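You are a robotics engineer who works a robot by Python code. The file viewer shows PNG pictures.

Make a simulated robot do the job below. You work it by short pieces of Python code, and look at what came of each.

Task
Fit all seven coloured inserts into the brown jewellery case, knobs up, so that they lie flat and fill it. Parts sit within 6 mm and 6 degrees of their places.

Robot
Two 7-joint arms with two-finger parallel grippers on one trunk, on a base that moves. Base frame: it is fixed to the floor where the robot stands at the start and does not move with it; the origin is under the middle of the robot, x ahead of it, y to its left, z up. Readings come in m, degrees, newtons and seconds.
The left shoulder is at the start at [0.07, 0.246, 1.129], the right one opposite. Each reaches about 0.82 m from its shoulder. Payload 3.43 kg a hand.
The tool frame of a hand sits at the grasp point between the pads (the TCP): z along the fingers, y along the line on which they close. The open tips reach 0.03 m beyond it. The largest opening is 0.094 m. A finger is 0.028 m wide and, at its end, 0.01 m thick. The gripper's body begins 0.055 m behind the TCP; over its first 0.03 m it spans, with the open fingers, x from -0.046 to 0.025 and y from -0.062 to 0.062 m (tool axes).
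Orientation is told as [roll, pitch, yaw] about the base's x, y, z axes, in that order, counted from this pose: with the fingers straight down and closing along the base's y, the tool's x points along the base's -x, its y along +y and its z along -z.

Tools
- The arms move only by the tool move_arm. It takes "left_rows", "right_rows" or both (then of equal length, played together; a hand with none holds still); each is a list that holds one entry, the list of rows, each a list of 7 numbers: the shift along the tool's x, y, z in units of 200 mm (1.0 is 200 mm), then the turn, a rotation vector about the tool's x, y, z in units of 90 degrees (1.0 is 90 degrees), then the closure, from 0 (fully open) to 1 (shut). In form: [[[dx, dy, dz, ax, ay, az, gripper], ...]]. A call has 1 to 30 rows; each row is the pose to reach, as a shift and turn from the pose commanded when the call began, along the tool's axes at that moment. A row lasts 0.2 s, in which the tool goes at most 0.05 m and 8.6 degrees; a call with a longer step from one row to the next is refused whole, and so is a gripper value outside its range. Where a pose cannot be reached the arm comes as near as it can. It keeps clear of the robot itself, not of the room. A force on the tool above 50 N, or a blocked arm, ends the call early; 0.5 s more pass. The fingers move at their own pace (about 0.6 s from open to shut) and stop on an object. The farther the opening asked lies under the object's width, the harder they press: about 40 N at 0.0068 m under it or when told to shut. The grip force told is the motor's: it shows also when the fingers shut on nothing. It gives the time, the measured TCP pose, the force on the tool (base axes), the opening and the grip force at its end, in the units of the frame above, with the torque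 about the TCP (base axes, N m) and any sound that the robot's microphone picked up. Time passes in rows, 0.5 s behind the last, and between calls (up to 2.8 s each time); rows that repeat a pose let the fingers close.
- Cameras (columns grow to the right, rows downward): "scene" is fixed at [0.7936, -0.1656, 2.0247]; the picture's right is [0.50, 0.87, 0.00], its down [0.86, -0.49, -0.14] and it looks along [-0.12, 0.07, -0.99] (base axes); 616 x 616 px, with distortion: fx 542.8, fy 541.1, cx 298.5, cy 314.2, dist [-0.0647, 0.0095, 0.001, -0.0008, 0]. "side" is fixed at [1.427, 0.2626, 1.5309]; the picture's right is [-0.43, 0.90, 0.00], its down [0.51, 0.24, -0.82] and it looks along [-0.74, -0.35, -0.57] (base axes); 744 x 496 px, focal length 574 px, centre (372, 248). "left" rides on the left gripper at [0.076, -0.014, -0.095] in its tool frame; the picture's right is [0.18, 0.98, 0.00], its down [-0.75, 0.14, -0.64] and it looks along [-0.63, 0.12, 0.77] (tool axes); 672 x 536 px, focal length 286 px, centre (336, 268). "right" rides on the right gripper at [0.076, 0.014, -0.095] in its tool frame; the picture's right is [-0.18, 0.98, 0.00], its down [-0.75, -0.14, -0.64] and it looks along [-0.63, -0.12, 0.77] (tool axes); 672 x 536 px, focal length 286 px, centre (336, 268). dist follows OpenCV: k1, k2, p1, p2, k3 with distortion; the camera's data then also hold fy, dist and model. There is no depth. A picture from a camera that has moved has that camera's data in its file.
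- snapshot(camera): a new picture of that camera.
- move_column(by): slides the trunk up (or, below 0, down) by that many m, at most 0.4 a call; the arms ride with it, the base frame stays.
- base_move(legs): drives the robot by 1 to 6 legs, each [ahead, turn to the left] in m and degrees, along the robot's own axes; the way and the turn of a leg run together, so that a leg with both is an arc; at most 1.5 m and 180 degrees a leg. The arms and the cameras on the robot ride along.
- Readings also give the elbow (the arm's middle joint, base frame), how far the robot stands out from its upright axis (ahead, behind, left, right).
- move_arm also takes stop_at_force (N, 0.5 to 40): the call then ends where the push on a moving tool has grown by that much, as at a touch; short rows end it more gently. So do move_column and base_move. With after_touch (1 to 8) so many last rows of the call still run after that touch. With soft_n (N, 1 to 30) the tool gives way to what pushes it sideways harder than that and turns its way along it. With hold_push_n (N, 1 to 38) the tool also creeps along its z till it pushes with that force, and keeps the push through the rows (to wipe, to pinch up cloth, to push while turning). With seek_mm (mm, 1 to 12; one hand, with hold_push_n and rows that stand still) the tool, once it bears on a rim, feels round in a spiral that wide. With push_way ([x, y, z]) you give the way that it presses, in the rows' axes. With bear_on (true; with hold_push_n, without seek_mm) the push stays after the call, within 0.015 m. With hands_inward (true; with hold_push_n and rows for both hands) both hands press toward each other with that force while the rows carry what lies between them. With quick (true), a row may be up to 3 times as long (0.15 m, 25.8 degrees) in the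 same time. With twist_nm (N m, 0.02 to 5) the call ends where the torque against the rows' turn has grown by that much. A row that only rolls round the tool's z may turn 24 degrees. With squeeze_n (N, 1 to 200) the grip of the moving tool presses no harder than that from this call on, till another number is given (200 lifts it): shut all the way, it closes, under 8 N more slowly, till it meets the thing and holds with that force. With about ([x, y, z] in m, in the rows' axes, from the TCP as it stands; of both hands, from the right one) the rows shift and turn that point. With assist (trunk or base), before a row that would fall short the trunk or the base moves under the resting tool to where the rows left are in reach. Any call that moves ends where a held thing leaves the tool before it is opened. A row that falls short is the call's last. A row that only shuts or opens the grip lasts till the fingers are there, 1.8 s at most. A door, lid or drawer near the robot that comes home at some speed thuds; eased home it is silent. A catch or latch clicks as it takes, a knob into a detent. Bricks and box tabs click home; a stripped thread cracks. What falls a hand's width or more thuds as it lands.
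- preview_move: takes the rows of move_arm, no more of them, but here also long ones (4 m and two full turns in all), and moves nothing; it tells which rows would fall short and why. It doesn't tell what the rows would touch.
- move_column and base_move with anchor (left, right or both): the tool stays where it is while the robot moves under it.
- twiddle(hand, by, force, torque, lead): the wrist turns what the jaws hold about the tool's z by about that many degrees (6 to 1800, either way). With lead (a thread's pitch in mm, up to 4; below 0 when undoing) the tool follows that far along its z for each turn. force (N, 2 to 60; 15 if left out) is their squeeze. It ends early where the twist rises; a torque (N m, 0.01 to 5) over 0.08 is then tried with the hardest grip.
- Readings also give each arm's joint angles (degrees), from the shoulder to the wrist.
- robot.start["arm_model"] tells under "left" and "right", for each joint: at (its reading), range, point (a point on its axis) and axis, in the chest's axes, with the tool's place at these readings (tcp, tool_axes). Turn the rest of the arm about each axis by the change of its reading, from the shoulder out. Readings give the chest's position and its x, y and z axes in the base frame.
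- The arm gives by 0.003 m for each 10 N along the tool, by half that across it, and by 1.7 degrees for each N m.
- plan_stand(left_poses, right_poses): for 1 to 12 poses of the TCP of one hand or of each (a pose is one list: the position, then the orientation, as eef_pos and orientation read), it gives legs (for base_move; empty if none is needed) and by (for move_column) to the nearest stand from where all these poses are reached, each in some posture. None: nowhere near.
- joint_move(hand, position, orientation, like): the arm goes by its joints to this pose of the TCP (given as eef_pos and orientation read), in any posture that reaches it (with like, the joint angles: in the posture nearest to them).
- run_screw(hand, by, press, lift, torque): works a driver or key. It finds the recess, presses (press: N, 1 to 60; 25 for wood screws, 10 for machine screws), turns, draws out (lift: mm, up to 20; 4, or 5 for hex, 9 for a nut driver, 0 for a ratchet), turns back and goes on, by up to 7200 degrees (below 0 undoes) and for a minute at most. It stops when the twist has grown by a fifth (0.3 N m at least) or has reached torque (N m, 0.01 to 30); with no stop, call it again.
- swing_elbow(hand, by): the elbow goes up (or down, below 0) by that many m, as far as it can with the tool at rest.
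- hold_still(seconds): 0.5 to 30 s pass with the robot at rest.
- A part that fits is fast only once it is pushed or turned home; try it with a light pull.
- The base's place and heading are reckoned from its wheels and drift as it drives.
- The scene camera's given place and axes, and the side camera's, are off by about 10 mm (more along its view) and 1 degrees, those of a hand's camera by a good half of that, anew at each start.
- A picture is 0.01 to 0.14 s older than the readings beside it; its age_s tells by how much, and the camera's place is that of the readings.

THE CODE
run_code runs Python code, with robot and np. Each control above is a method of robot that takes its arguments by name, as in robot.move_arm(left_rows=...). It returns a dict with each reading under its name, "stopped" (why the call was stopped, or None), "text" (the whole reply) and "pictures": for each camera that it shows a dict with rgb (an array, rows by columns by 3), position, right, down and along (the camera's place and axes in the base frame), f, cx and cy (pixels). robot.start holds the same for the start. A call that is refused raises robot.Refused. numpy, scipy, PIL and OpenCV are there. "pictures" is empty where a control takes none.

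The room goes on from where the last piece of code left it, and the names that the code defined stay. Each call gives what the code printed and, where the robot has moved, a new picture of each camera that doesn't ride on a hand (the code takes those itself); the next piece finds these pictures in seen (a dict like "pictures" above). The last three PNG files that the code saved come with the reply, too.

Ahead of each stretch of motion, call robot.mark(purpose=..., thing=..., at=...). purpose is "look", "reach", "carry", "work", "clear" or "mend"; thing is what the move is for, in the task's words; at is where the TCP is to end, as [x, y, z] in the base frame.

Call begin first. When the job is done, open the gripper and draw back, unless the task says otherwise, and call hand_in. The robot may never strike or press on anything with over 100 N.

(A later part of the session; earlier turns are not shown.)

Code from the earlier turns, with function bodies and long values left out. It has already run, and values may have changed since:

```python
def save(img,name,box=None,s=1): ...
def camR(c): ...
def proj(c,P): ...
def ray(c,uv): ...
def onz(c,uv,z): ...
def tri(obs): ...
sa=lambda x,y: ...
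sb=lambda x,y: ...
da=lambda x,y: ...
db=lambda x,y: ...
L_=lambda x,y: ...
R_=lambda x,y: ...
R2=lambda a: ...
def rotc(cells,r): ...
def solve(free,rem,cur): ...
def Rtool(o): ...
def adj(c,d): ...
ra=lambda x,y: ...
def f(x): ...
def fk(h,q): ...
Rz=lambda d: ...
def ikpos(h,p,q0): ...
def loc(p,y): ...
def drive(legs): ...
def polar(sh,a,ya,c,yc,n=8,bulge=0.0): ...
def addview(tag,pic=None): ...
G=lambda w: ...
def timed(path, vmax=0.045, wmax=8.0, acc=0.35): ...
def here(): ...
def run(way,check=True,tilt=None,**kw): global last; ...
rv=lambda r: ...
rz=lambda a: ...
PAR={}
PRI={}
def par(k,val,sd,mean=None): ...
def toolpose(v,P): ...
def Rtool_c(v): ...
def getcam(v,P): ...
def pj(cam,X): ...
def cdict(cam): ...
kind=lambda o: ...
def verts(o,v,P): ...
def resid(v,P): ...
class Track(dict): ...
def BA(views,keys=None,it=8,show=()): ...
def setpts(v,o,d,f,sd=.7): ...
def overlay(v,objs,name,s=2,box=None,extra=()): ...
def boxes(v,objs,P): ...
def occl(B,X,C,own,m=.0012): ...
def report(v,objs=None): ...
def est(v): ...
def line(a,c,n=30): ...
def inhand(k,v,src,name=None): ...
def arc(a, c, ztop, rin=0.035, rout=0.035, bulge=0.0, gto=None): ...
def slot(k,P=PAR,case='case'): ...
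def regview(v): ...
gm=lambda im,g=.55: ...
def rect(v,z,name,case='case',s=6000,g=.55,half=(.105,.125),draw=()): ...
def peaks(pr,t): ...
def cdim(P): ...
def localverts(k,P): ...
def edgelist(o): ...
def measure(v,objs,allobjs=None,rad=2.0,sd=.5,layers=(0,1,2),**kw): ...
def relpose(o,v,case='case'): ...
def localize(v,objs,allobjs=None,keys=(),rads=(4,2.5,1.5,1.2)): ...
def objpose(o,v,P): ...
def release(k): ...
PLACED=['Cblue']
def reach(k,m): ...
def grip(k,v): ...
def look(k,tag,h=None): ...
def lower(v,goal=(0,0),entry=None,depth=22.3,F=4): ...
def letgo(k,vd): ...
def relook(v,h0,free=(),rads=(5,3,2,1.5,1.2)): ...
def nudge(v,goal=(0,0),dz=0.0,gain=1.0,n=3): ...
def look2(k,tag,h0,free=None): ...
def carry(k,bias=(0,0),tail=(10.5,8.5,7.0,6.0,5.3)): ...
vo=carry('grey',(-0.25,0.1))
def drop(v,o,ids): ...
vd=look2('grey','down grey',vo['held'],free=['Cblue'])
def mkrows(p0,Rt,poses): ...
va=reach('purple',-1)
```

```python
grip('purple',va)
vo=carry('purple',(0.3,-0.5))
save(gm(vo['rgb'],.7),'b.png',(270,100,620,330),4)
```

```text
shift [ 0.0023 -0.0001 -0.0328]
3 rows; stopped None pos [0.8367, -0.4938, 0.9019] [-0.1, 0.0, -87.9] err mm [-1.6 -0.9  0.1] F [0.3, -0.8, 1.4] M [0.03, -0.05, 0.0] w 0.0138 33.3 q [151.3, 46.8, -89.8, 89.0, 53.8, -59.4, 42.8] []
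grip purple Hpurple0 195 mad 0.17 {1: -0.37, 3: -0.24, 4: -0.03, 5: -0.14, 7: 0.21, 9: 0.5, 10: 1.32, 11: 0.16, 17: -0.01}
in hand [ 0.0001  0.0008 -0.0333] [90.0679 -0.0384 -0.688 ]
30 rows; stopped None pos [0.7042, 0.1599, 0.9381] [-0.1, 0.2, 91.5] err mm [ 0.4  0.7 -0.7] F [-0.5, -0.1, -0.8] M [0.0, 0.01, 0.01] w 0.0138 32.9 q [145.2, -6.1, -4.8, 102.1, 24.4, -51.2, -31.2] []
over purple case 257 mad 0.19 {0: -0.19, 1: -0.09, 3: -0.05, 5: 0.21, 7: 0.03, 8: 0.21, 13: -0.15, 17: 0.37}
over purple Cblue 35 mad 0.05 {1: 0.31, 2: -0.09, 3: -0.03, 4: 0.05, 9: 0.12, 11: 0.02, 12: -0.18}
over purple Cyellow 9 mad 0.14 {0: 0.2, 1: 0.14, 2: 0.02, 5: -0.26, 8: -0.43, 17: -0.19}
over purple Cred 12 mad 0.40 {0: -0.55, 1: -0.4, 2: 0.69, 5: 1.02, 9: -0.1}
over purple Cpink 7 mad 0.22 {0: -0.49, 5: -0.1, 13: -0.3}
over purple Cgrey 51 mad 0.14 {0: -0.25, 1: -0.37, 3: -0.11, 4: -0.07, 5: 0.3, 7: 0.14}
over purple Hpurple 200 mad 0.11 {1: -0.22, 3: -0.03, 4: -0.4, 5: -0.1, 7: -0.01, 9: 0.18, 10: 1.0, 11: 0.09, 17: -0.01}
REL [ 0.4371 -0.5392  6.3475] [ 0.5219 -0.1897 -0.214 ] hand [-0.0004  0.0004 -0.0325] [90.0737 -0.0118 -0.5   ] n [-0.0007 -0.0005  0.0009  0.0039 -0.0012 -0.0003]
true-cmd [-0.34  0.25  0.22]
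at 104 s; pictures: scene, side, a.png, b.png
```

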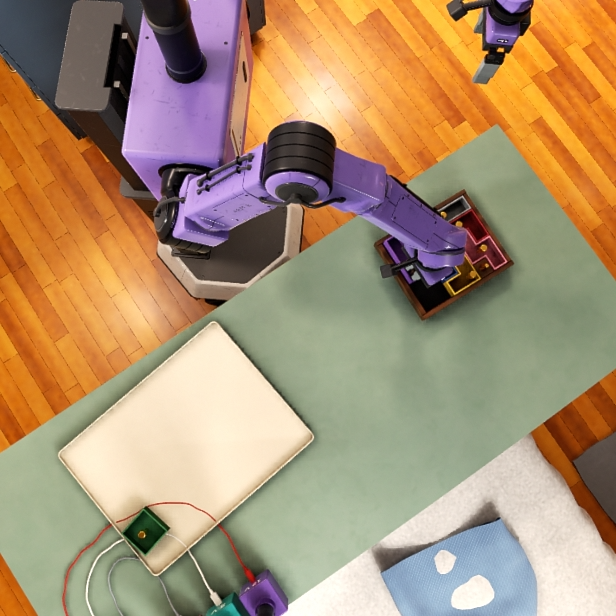

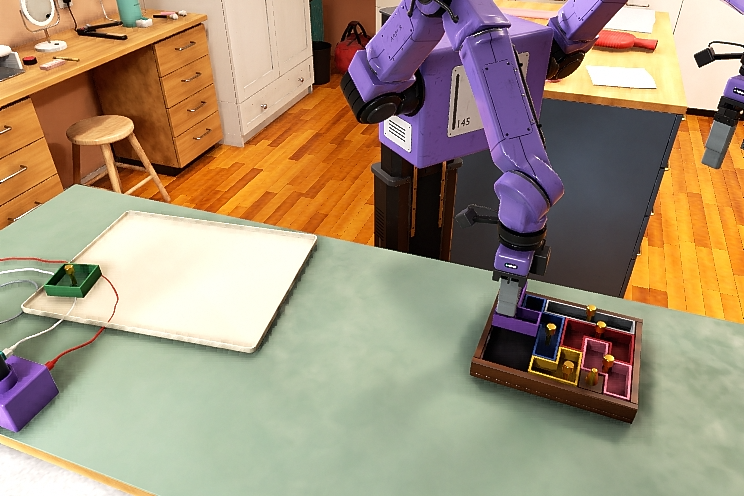

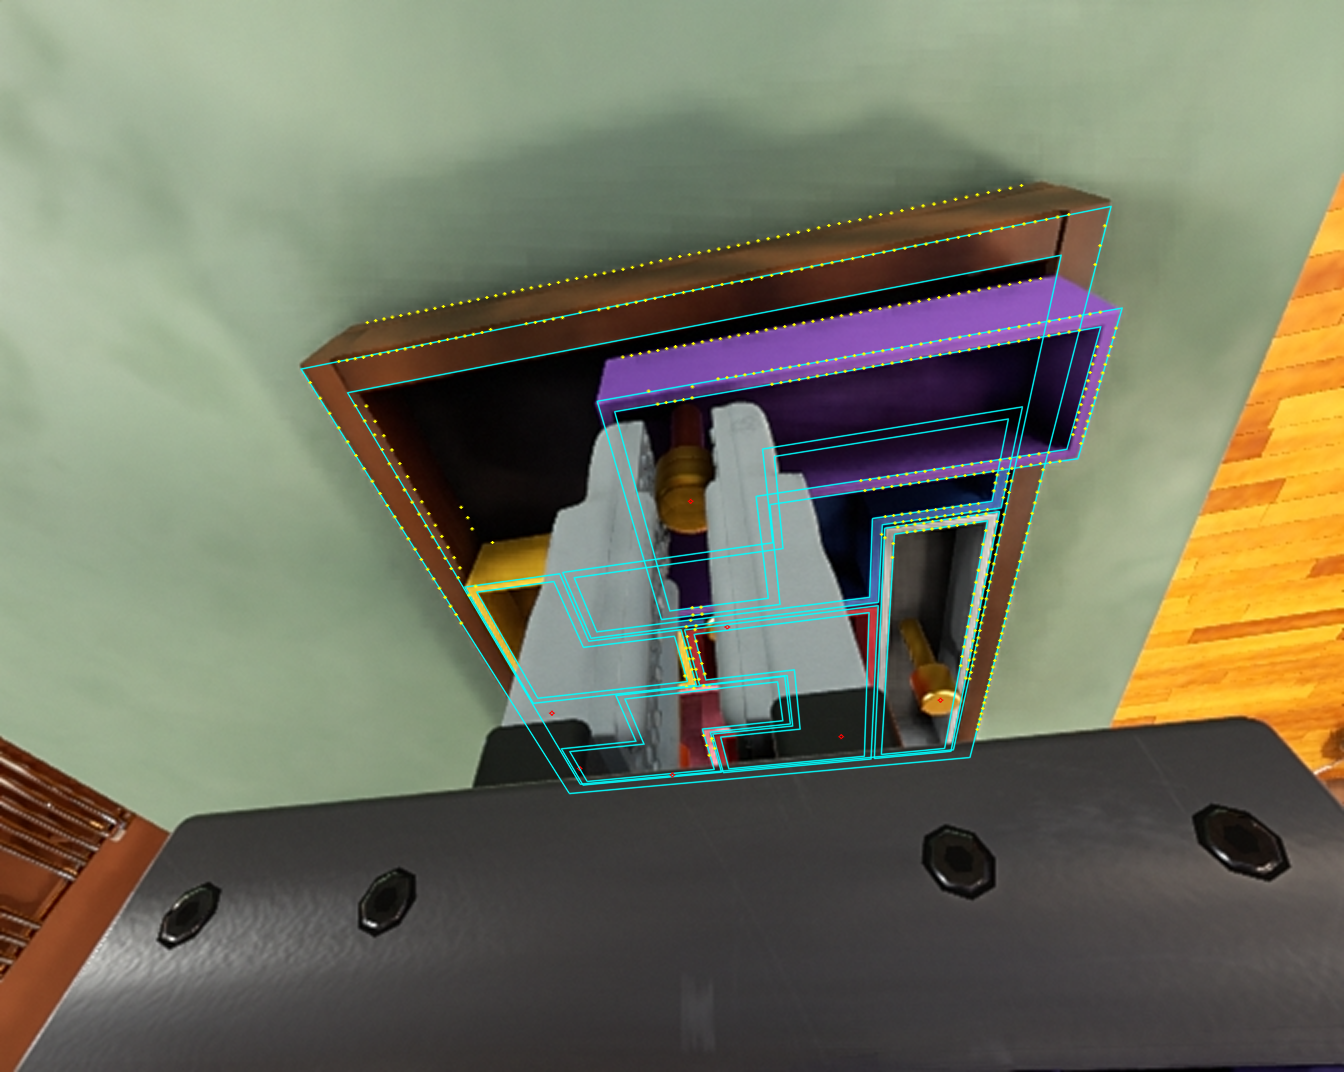

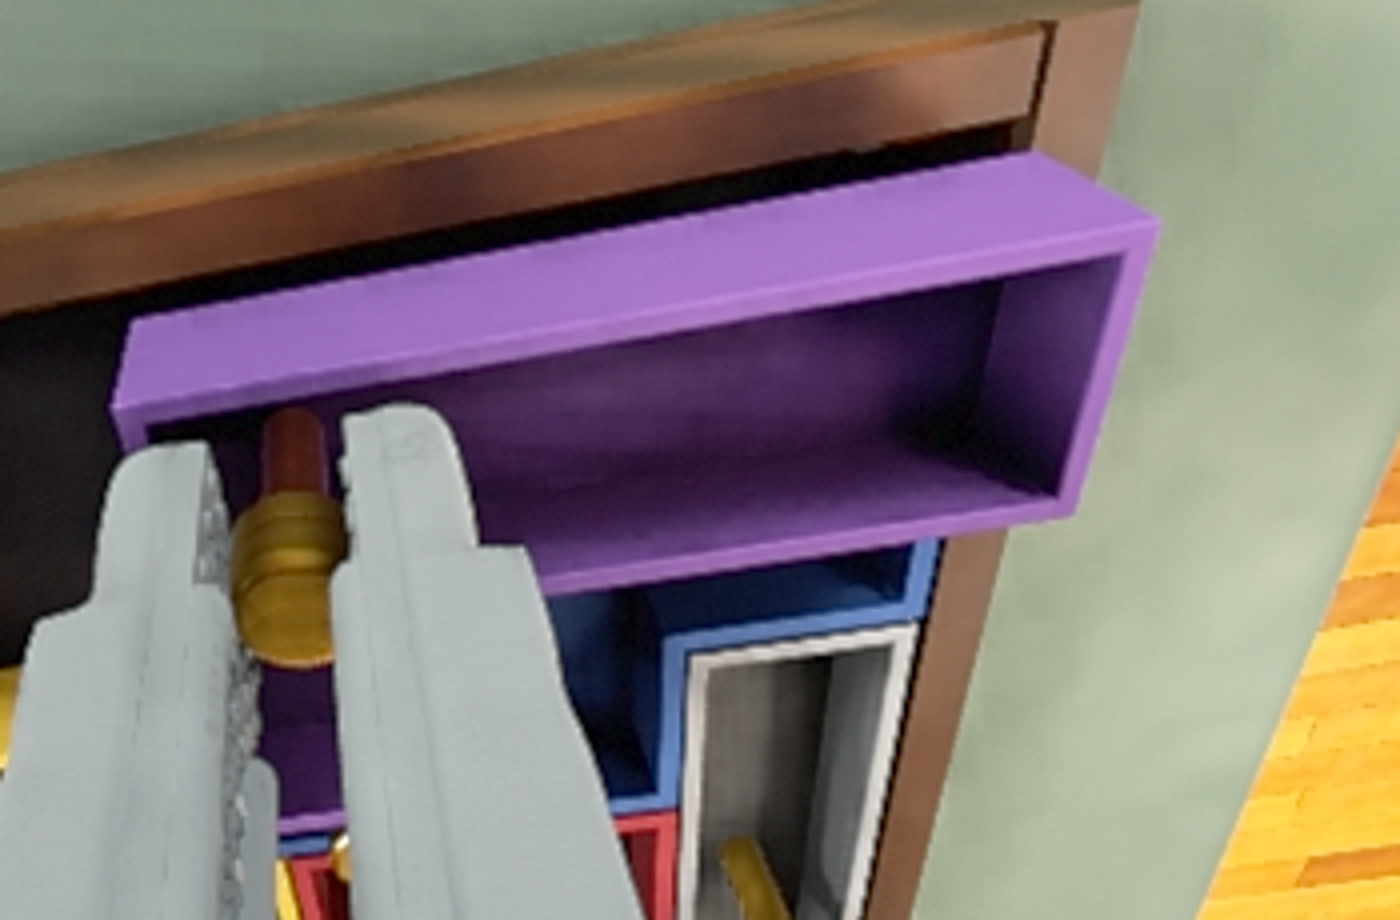

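```python
ks=['nover purple','Hpurple'];tc=lambda v:((toolpose(v,PAR)[0]-v['cp'])*1e3).round(2)
drop(vo,'case',[0]);BA([vo],ks);print(relpose('Hpurple',vo),tc(vo))
drop(vo,'case',[8]);BA([vo],ks);print(relpose('Hpurple',vo),tc(vo));report(vo)
PRI['Hpurple'][0][4:]=0;PRI['Hpurple'][1][4:]=.002;PRI['Hpurple'][0][1]=.0001;PRI['Hpurple'][1][1]=.00005
BA([vo],ks);print(relpose('Hpurple',vo),PAR['Hpurple']);report(vo,['Hpurple'])
im,xs,ys=rect(vo,-0.002,None);m=(xs>.02)&(xs<.07);print(np.array(peaks(im[m].mean(0),ys)).tolist()[:12],3*PAR['dim'][0]+PAR['cm'][0]-PAR['cm'][4])
m=(xs>-.08)&(xs<-.04);print(np.array(peaks(im[m].mean(0),ys)).tolist()[:12])
```

```text
(array([ 0.3873, -0.2875,  6.4958]), array([ 0.3249, -0.1956, -0.1908])) [-0.4   0.61  0.37]
(array([ 0.5831, -0.6109,  6.6095]), array([ 0.2872, -0.0657, -0.1891])) [-0.12  0.32  0.48]
over purple case 116 mad 0.08 {1: -0.05, 3: -0.04, 5: 0.29, 7: 0.04, 13: -0.07, 17: 0.33}
over purple Cblue 35 mad 0.08 {1: 0.0, 2: -0.11, 3: -0.09, 4: 0.2, 9: -0.17, 11: -0.04, 12: -0.04}
over purple Cyellow 9 mad 0.07 {0: 0.12, 1: -0.29, 2: 0.03, 5: 0.04, 8: -0.39, 17: 0.18}
over purple Cred 12 mad 0.32 {0: -0.24, 1: -0.4, 2: 0.27, 5: 0.93, 9: -0.1}
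over purple Cpink 7 mad 0.20 {0: -0.06, 5: -0.0, 13: -0.2}
over purple Cgrey 51 mad 0.15 {0: -0.18, 1: -0.34, 3: -0.12, 4: 0.01, 5: 0.33, 7: 0.11}
over purple Hpurple 200 mad 0.11 {1: -0.22, 3: -0.03, 4: -0.4, 5: -0.1, 7: -0.01, 9: 0.18, 10: 1.0, 11: 0.09, 17: -0.01}
(array([ 0.8832, -0.6818,  6.8115]), array([ 0.0543, -0.0104, -0.143 ])) [-0.0005  0.0001 -0.0323  1.5729  0.0007 -0.0047]
over purple Hpurple 200 mad 0.15 {1: -0.12, 3: -0.07, 4: -0.17, 5: -0.03, 7: 0.08, 9: 0.13, 10: 1.25, 11: 0.17, 17: -0.16}
[[-124.0, 2.2], [-119.17, 8.4], [-117.67, 1.7], [-109.83, 1.7], [-108.67, 19.4], [-103.5, 1.1], [-102.5, 1.4], [-100.33, 1.5], [-92.33, 1.4], [-89.5, 1.3], [-85.5, 3.1], [-59.83, 4.5]] 0.10816636083694854
[[-124.67, 1.0], [-123.83, 1.7], [-119.17, 6.0], [-117.67, 5.1], [-111.17, 1.1], [-109.83, 1.3], [-108.83, 21.9], [-104.67, 42.3], [-103.33, 1.9], [-93.17, 4.0], [-92.17, 4.4], [-90.67, 1.3]]
at 104 s; pictures: none, as the robot has not moved
```

```python
lower(vo,(0.1,-0.6),(0.7,-0.7))
vd=look2('purple','down purple',vo['held'],free=[])
drop(vd,'case',[0,8]);BA([vd],['ndown purple']);print(relpose(vd['held'],vd),tc(vd))
```

```text
13 rows; stopped None pos [0.704, 0.1603, 0.9102] [-0.1, 0.1, 91.5] err mm [1.  1.1 0.5] F [-0.8, 0.6, -1.4] M [-0.04, -0.01, -0.02] w 0.0138 32.1 q [141.3, -5.8, -4.6, 101.9, 23.4, -46.8, -32.6] []
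down purple case 299 mad 0.15 {0: -0.1, 1: -0.05, 3: -0.06, 5: 0.22, 7: -0.09, 8: 0.19, 13: -0.13, 17: -0.29}
down purple Cblue 93 mad 0.10 {1: 0.21, 2: -0.04, 3: -0.1, 4: 0.18, 5: -0.05, 7: -0.3, 9: 0.26, 11: 0.06, 12: 0.04, 13: -0.2, 15: -0.34}
down purple Cred 11 mad 0.35 {0: -0.35, 1: -0.43, 2: 0.57, 9: -0.19}
down purple Cgrey 52 mad 0.15 {0: -0.12, 1: -0.52, 3: -0.17, 4: 0.01, 5: 0.21, 7: 0.23}
down purple Hpurple36 157 mad 0.17 {1: -0.28, 3: -0.17, 4: -0.16, 5: -0.17, 7: 0.13, 9: 0.11, 10: 0.77, 11: 0.21}
down purple Cyellow 8 mad 0.18 {0: 0.33, 1: 0.36, 2: 0.11, 5: -0.22, 17: -0.15}
REL [  0.0342  -0.583  -21.9685] [ 0.1665 -0.1742 -0.2038] hand [-0.0005  0.0003 -0.0323] [90.1154  0.0594 -0.2205] true-cmd [-0.1   0.23  0.84]
Cblue [ 0.25 -0.43] -0.01
Cyellow [ 0.5  -0.05] -0.12
Cred [0.24 0.3 ] 0.06
Cpink [ 0.04 -0.23] 0.2
Cgrey [0.09 0.02] 0.32
(array([  0.2179,  -0.7985, -21.8477]), array([ 0.0541, -0.0348, -0.1853])) [0.17 0.08 0.96]
at 107 s; pictures: scene, side, a.png
```

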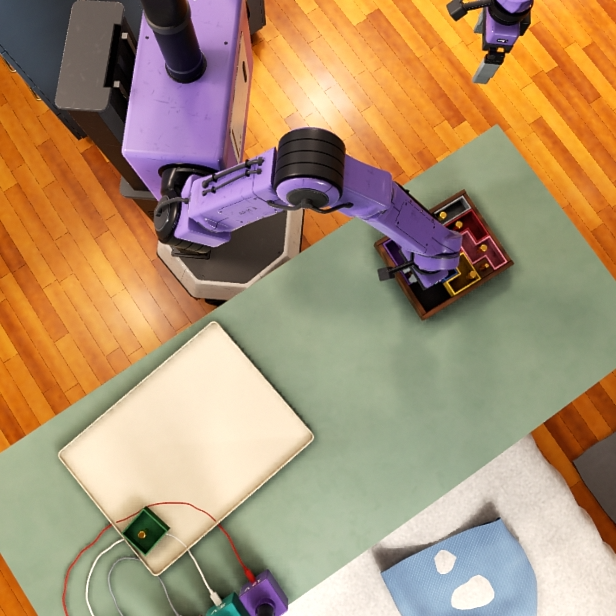

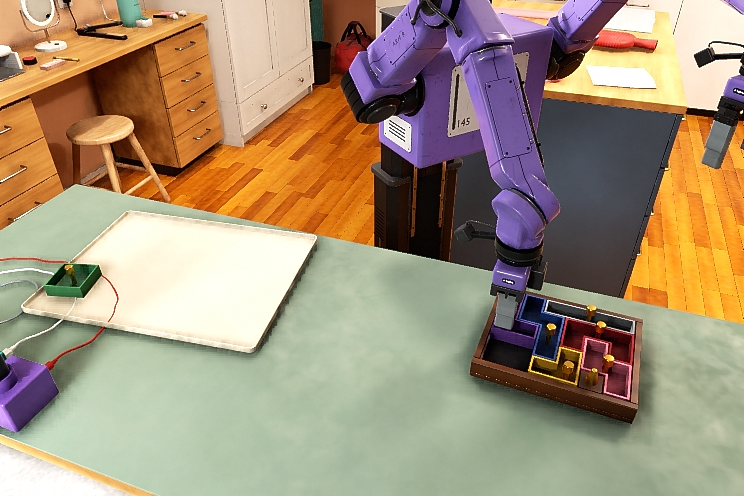

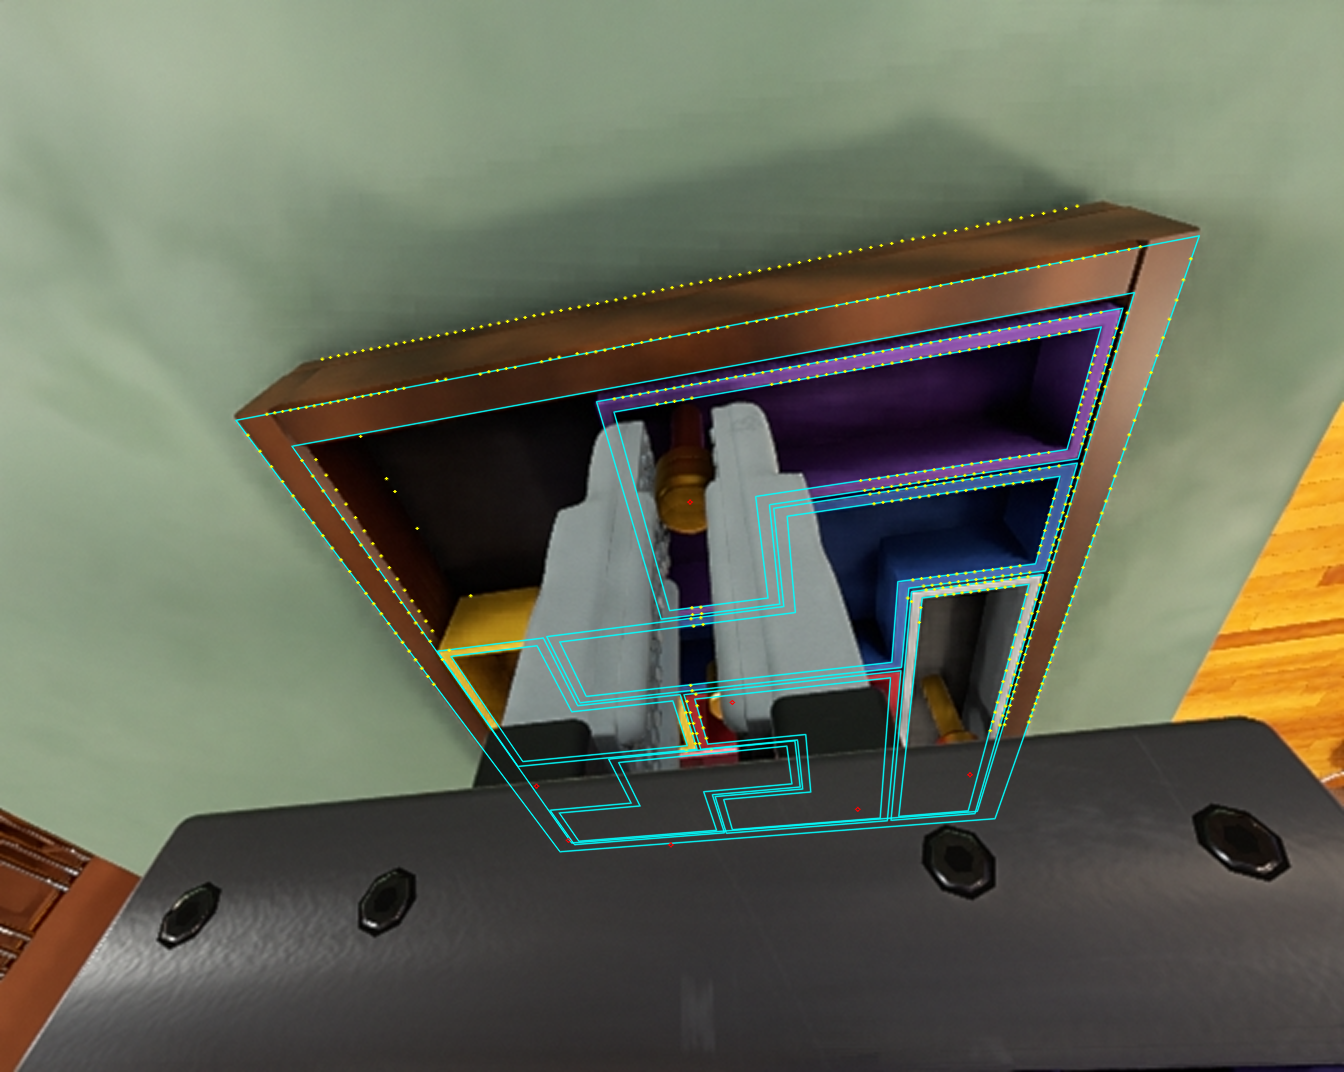

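```python
vr=letgo('purple',vd)
va=reach('green',0)
```

```text
2 rows; stopped None pos [0.7023, 0.1601, 0.9098] [-0.1, 0.1, 91.5] err mm [-0.7  0.9  0.1] F [-0.3, 0.3, -0.4] M [0.01, -0.02, 0.0] w 0.0287 0.1 q [141.4, -5.8, -4.5, 102.0, 23.4, -46.8, -32.6] []
rel purple case 272 mad 0.17 {0: -0.09, 1: -0.21, 3: -0.09, 5: 0.13, 7: -0.12, 8: 0.21, 13: -0.29, 17: -0.19}
rel purple Cblue 95 mad 0.12 {1: 0.18, 3: -0.09, 4: 0.13, 5: 0.04, 7: -0.12, 9: 0.1, 11: 0.06, 12: 0.01, 13: -0.25, 15: -0.23}
rel purple Cyellow 19 mad 0.19 {1: 0.07, 2: 0.16, 3: -0.17, 8: -0.31, 9: -0.59}
rel purple Cred 23 mad 0.36 {0: -0.41, 1: -0.39, 2: 0.36, 8: -0.47, 9: -0.18}
rel purple Cpink 15 mad 0.18 {0: -0.09}
rel purple Cgrey 21 mad 0.18 {0: -0.1, 3: -0.21, 4: 0.05, 7: 0.19}
rel purple Cpurple 187 mad 0.20 {0: -0.0, 1: -0.13, 3: -0.22, 4: 0.38, 5: -0.22, 6: 0.24, 7: 0.14, 9: -0.01, 10: -0.23, 11: 0.18}
Cblue [ 0.25 -0.43] -0.01
Cyellow [ 0.5  -0.05] -0.12
Cred [0.24 0.3 ] 0.06
Cpink [ 0.04 -0.23] 0.2
Cgrey [0.09 0.02] 0.32
Cpurple [-0.76 -0.96] -0.13
25 rows; stopped None pos [0.8964, -0.6119, 0.9016] [0.2, -0.2, 19.1] err mm [-1.6 -1.9 -1. ] F [0.5, -0.3, -0.1] M [-0.02, 0.02, -0.05] w 0.0287 0.0 q [149.3, 77.1, -104.2, 38.4, 72.7, -88.0, -49.0] []
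at green Tgreen 149 mad 0.37 {0: 0.02, 1: -0.09, 2: -0.41, 3: -0.27, 4: 0.28, 5: 0.51, 6: 0.61, 7: 0.65, 8: -0.38}
knob in tool [-0.0024  0.0004  0.032 ] [-0.      0.      0.0004 -0.0018  0.0055 -0.    ] [ 0.8984 -0.6106  0.3366]
at 114 s; pictures: scene, side, a.png
```

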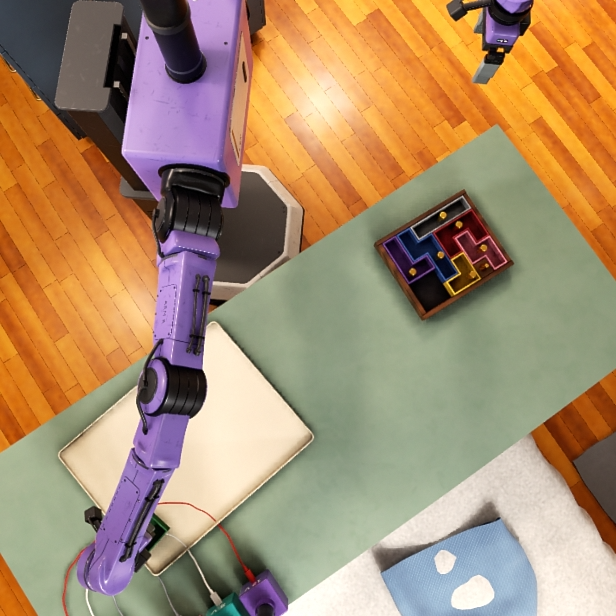

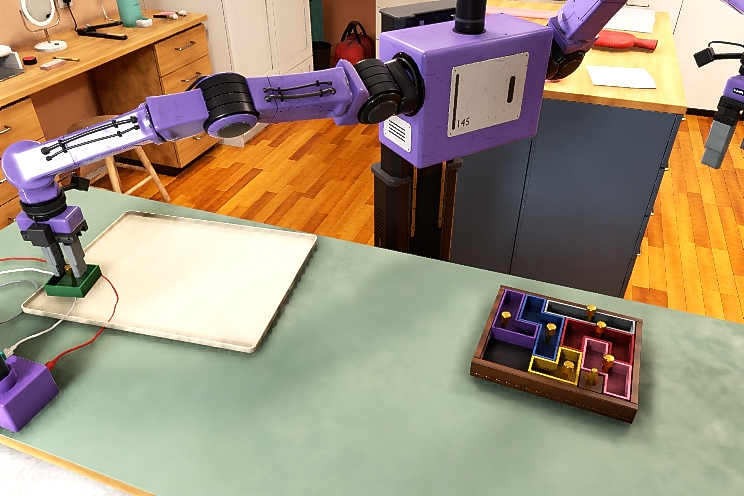

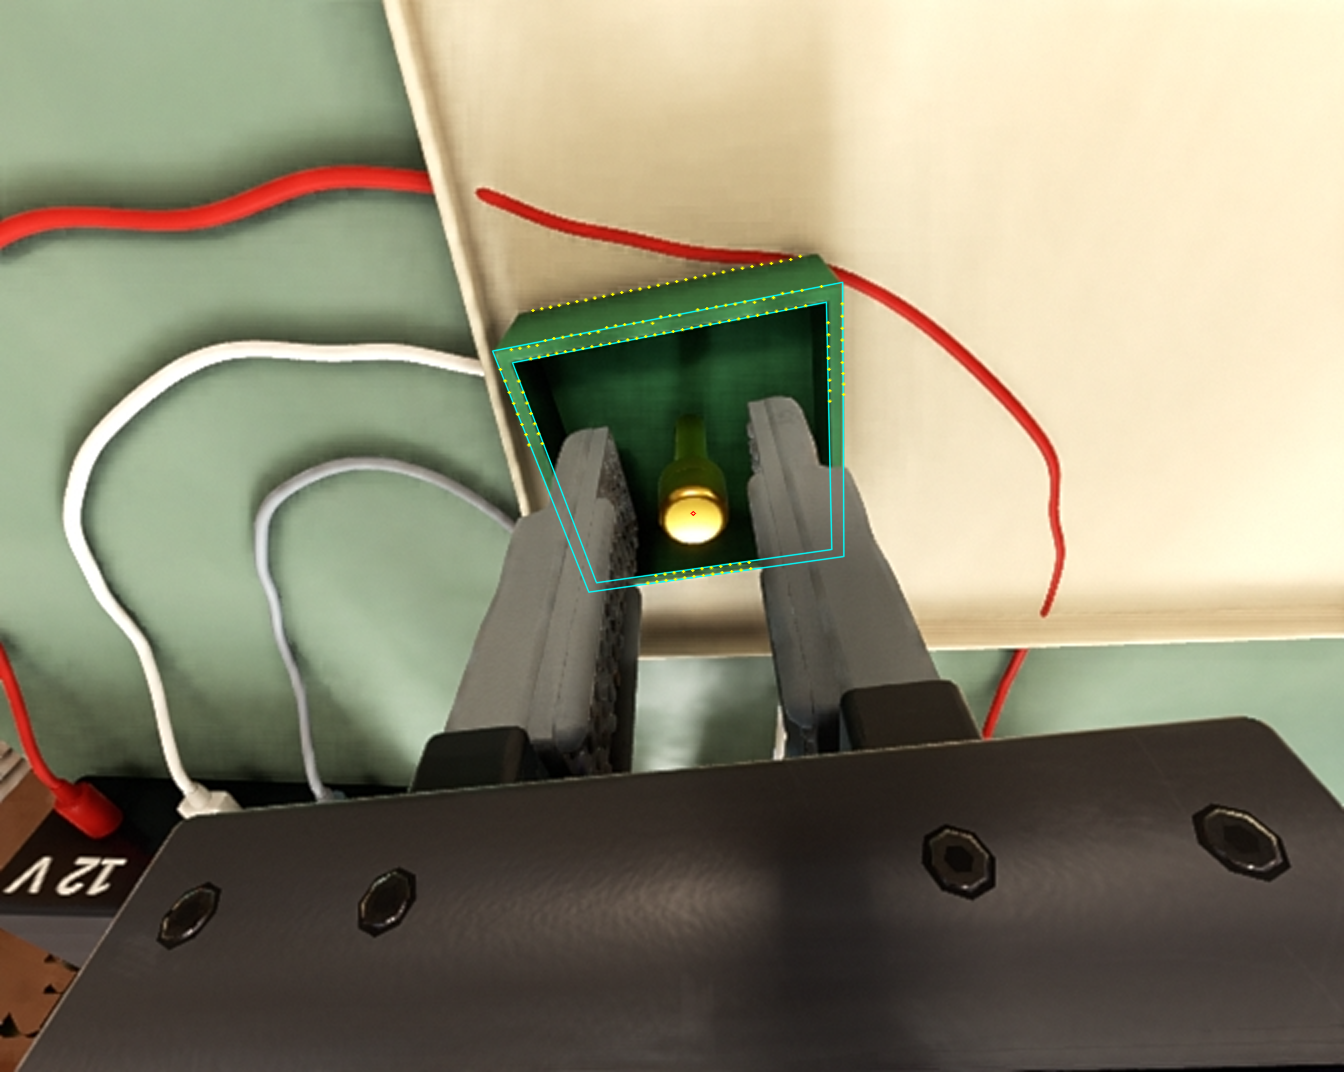

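```python
grip('green',va)
vo=carry('green',(0.0,-0.45))
localize(vo,['case']+PLACED+['Hgreen'],keys=['Hgreen','Cpurple','Cblue'],rads=(3,2,1.5));report(vo);print(relpose('Hgreen',vo),tc(vo),PAR['Cpurple'],PAR['Cblue'])
overlay(vo,['case']+PLACED+['Hgreen'],'a.png')
```

```text
shift [ 0.002   0.0013 -0.032 ]
3 rows; stopped None pos [0.8972, -0.6095, 0.9019] [0.1, 0.1, 19.0] err mm [-2.8 -0.8 -0.6] F [-0.1, -0.4, 0.4] M [0.03, 0.04, 0.0] w 0.0138 32.6 q [149.2, 77.1, -103.7, 38.0, 72.3, -88.2, -48.4] []
grip green Hgreen0 131 mad 0.14 {0: -0.09, 1: -0.14, 2: -1.07, 3: -0.14, 4: 0.08, 5: 0.38, 6: -0.12, 7: 0.48, 8: -0.02}
in hand [ 0.0006  0.0001 -0.0326] [-0.31   -1.4699 -0.8031]
30 rows; stopped None pos [0.7558, 0.1776, 0.9374] [0.0, -0.1, 2.1] err mm [ 0.4 -1.2 -0.7] F [-0.9, -0.5, -0.8] M [-0.02, -0.03, 0.02] w 0.0138 32.5 q [136.2, -10.8, -15.6, 89.5, 39.9, -60.0, 49.7] []
over green case 74 mad 0.07 {0: 0.09, 1: 0.0, 5: 0.73}
over green Cblue 134 mad 0.12 {0: -0.17, 1: -0.04, 5: 0.23, 7: 0.12, 8: -0.19, 9: -0.16, 14: -0.31, 15: 0.05}
over green Cyellow 162 mad 0.14 {0: 0.12, 1: -0.05, 2: 0.16, 3: 0.14, 4: 0.14, 6: -0.05, 7: -0.03, 8: -0.29, 9: -0.14, 10: -0.24}
over green Cred 82 mad 0.06 {0: 0.01, 1: 0.06, 2: 0.95, 8: -0.16, 9: -0.05, 10: 0.05}
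over green Cpink 119 mad 0.07 {0: -0.02, 1: 0.14, 2: 0.23, 3: -0.0, 8: -0.02, 9: -0.09, 10: -0.03, 11: -0.23}
over green Cpurple 169 mad 0.25 {0: -0.22, 1: -0.2, 2: -0.88, 3: -0.16, 5: -0.4, 6: 0.21, 7: 0.41, 8: 0.04, 9: 0.3, 11: 0.19}
over green Hgreen 136 mad 0.09 {0: -0.11, 1: -0.03, 2: -0.0, 3: -0.17, 4: 0.08, 6: 0.56, 7: 0.21, 8: 0.03}
REL [ 0.4331 -0.3685  5.3881] [-1.8914 -0.6399 -0.0698] hand [ 0.0009  0.0003 -0.0335] [-0.3612 -1.7816 -0.5136] n [-0.0003  0.0009  0.0017 -0.002  -0.0003 -0.0006]
true-cmd [ 0.14 -0.29  0.93]
over green case 74 mad 0.05 {0: 0.03, 1: 0.02, 5: -1.33}
over green Cblue 134 mad 0.07 {0: 0.01, 1: 0.06, 5: 0.08, 7: 0.03, 8: -0.02, 9: -0.07, 14: 0.02, 15: -0.03}
over green Cyellow 162 mad 0.15 {0: 0.1, 1: -0.07, 2: 0.2, 3: 0.19, 4: 0.18, 6: -0.08, 7: -0.05, 8: -0.26, 9: -0.09, 10: -0.2}
over green Cred 82 mad 0.06 {0: 0.05, 1: 0.03, 2: 0.93, 8: -0.11, 9: -0.07, 10: 0.02}
over green Cpink 119 mad 0.06 {0: -0.0, 1: 0.16, 2: 0.2, 3: 0.07, 8: -0.01, 9: -0.06, 10: -0.07, 11: -0.16}
over green Cpurple 169 mad 0.27 {0: -0.3, 1: -0.41, 2: -0.79, 3: -0.37, 5: -0.26, 6: 0.13, 7: 0.18, 8: 0.13, 9: 0.11, 11: 0.33}
over green Hgreen 142 mad 0.11 {0: -0.11, 1: -0.13, 2: -0.06, 3: -0.17, 4: 0.09, 5: 1.54, 6: 0.5, 7: 0.23, 8: 0.02}
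(array([ 0.3733, -0.4331,  5.4135]), array([-1.8244, -0.6558, -0.0785])) [ 0.1  -0.36  0.89] [-0.0008 -0.0009 -0.0025] [ 0.0001 -0.0005 -0.0002]
at 121 s; pictures: scene, side, a.png
```

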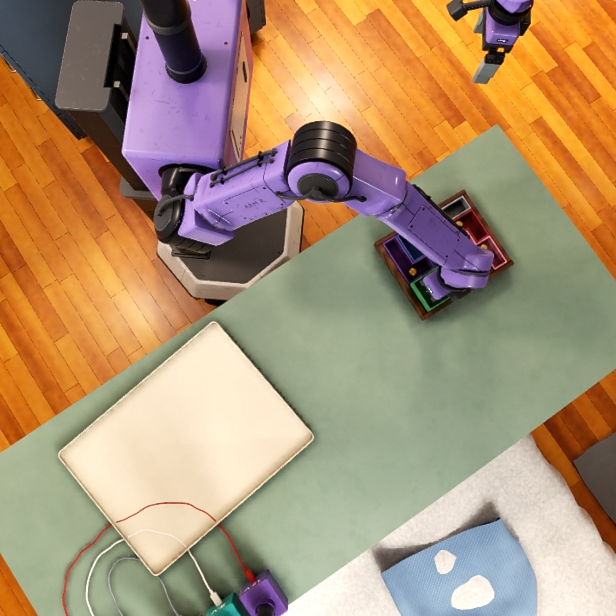

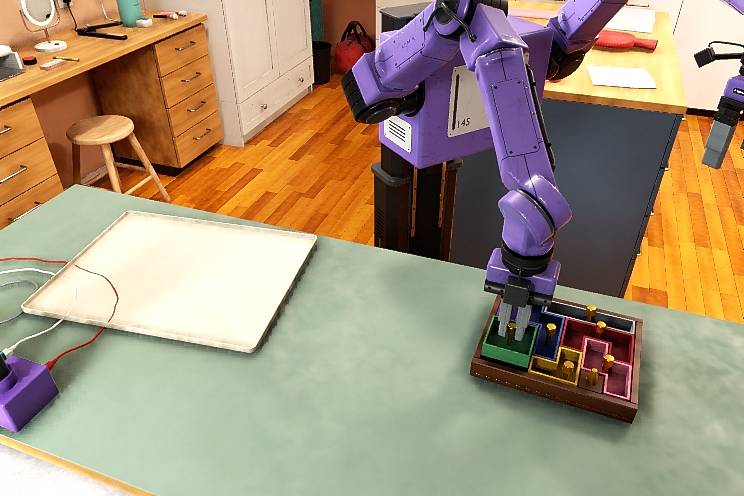

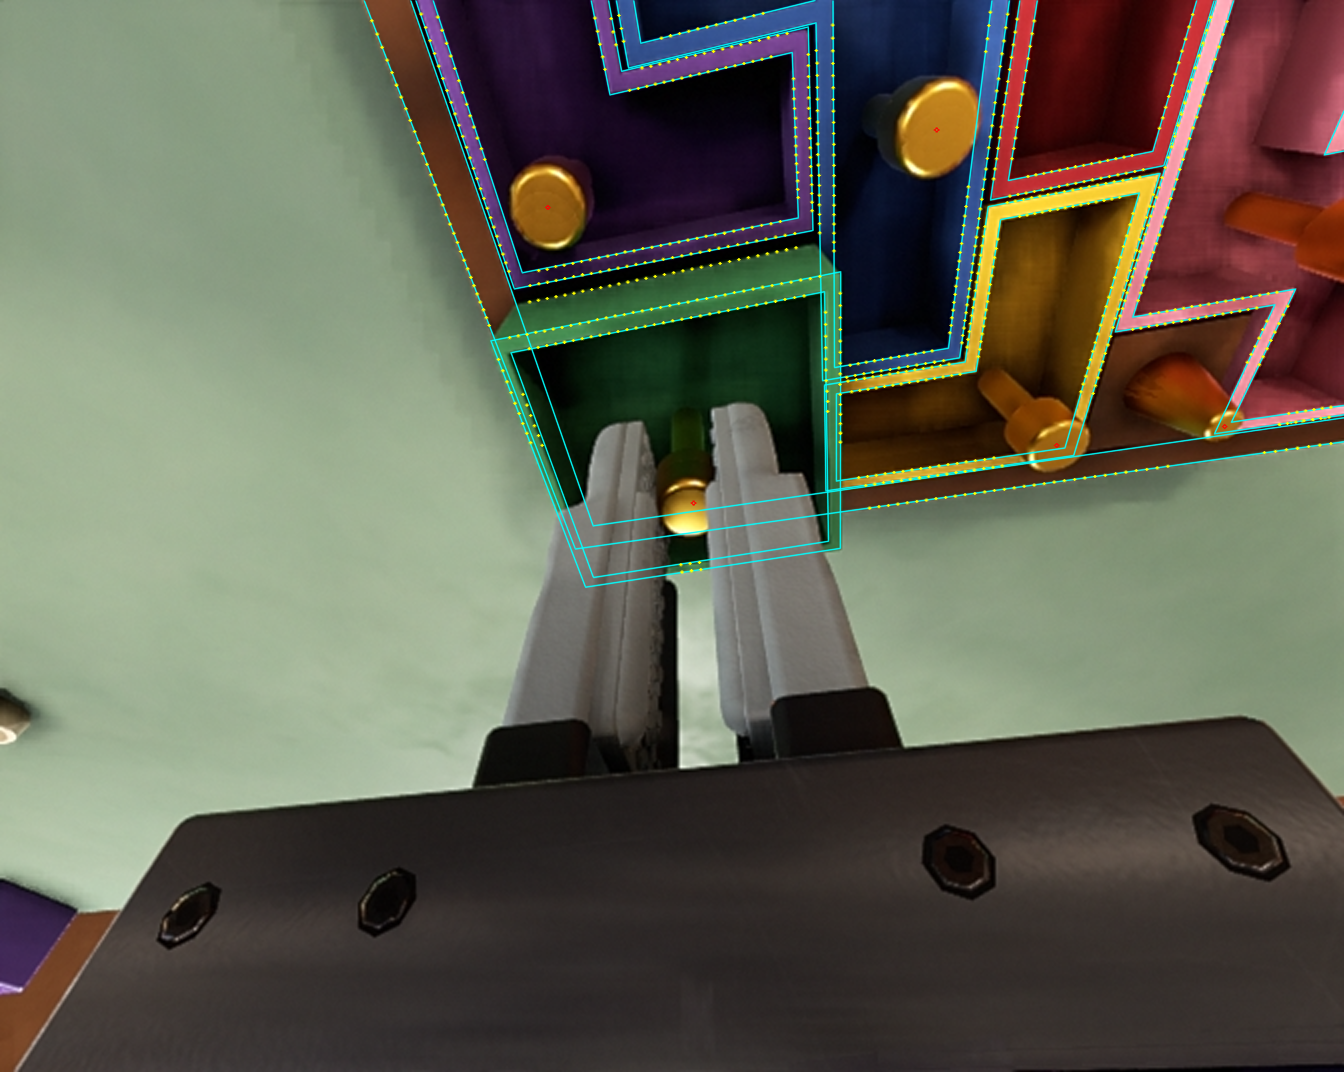

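```python
par('Hgreen',[.0005,.0001,-.0322,0,0,0],[.002,.0001,.0005,.05,.001,.001])
for rad in (2.5,2,2):
    measure(vo,['Hgreen'],['case']+PLACED+['Hgreen'],rad=rad,sd=1.5);BA([vo],['Hgreen'])
report(vo,['Hgreen']);print(relpose('Hgreen',vo),PAR['Hgreen'])
overlay(vo,['Hgreen'],'a.png',6,(230,110,440,300))
```

```text
over green Hgreen 145 mad 0.34 {0: 0.08, 1: -0.87, 2: -0.15, 3: -0.36, 4: 0.31, 5: 0.68, 6: 0.4, 7: 0.34, 8: -0.44}
(array([ 0.1076, -0.6685,  6.1908]), array([-0.079 , -0.1469,  0.4331])) [ 0.0006  0.0001 -0.0326  0.0027 -0.     -0.0003]
at 121 s; pictures: a.png
```

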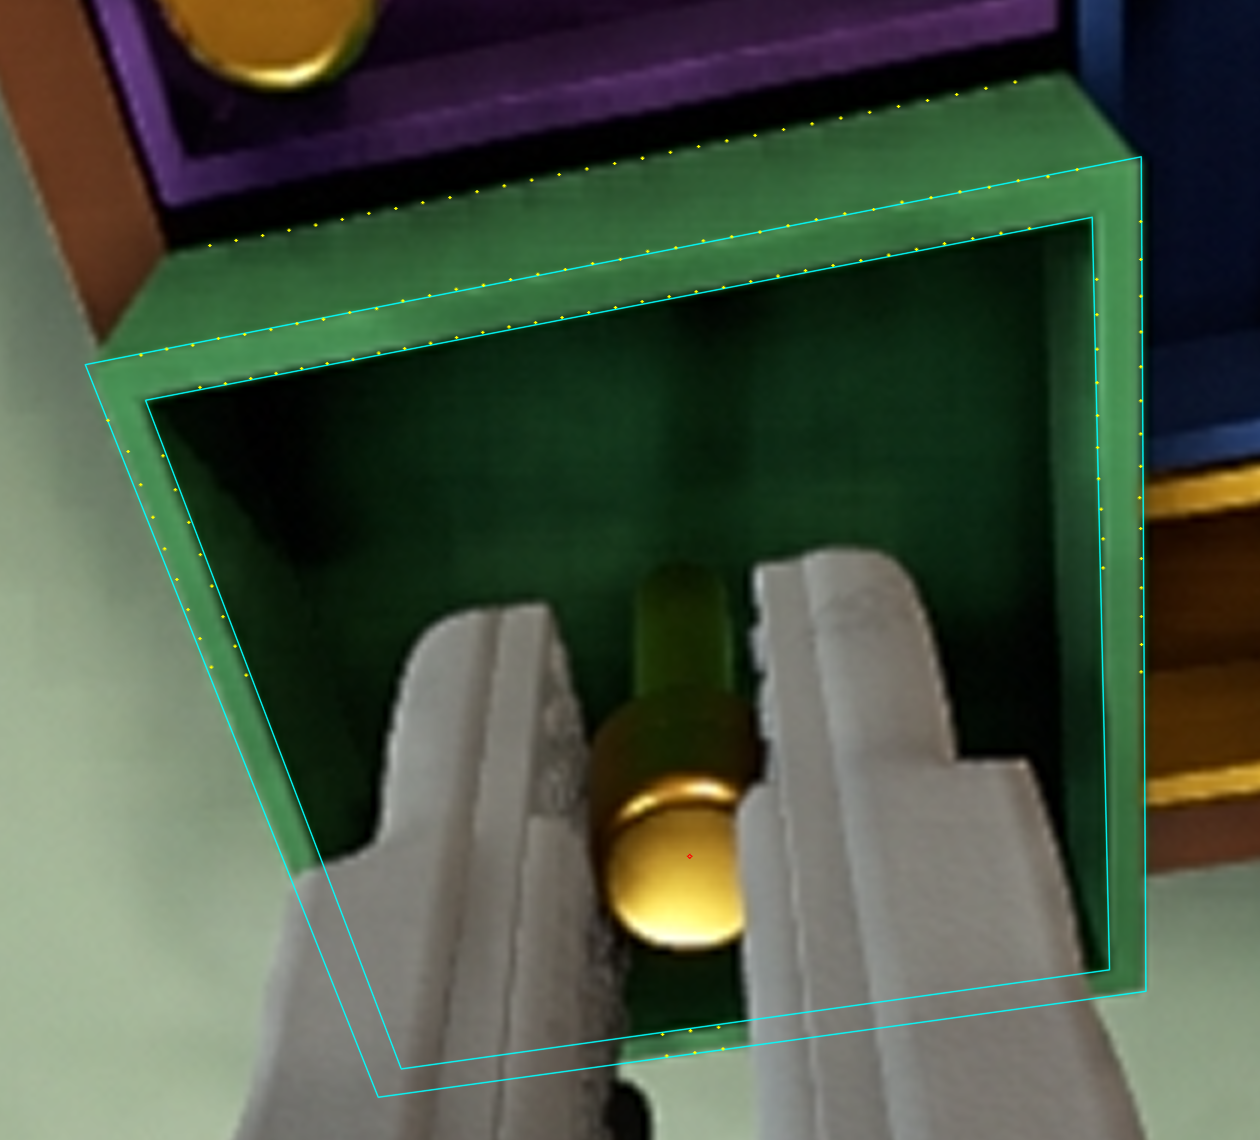

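```python
PAR['Hgreen'][3]-=np.radians(.15)
lower(vo,(-0.1,-0.45),(-0.05,-0.55))
vd=look2('green','down green',vo['held'],free=['Cpurple'])
```

```text
13 rows; stopped None pos [0.7555, 0.1795, 0.9104] [0.1, -0.1, 1.7] err mm [0.3 0.5 0.8] F [0.4, 0.0, 1.8] M [0.06, 0.07, -0.01] w 0.0138 32.3 q [132.8, -10.4, -15.3, 89.1, 39.6, -56.3, 48.5] []
down green case 89 mad 0.09 {0: 0.06, 1: -0.04, 4: 0.11}
down green Cblue 150 mad 0.05 {0: 0.09, 1: -0.01, 5: 0.06, 7: -0.02, 8: -0.02, 9: -0.01, 14: 0.03, 15: 0.02}
down green Cyellow 189 mad 0.12 {0: 0.11, 1: -0.01, 2: 0.11, 3: 0.09, 4: 0.2, 5: -0.1, 6: -0.1, 7: -0.01, 8: -0.23, 9: -0.09, 10: -0.18, 11: -0.12}
down green Cred 63 mad 0.08 {0: -0.14, 1: -0.05, 2: 1.12, 8: -0.16, 9: -0.03, 10: 0.09}
down green Cpink 74 mad 0.06 {0: 0.06, 1: 0.09, 8: -0.01, 9: -0.16}
down green Cpurple 174 mad 0.35 {0: -0.35, 1: -0.73, 2: -0.66, 3: -0.63, 5: -0.35, 6: 0.18, 7: 0.17, 8: 0.24, 9: 0.2, 11: 0.45}
down green Hgreen41 115 mad 0.27 {0: -0.23, 1: -0.2, 2: 1.07, 3: -0.18, 4: 0.35, 5: 0.39, 6: 0.23, 7: 0.47}
REL [  0.0546  -0.7164 -21.9921] [-0.0749 -0.0986 -0.0935] hand [ 0.0005 -0.     -0.0325] [ 0.0801 -0.032  -0.0768] true-cmd [ 0.36 -0.53  1.03]
Cblue [ 0.12 -0.49] -0.01
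Cyellow [ 0.5  -0.05] -0.12
Cred [0.24 0.3 ] 0.06
Cpink [ 0.04 -0.23] 0.2
Cgrey [0.09 0.02] 0.32
Cpurple [-0.69 -0.86] -0.1
at 124 s; pictures: scene, side, a.png
```

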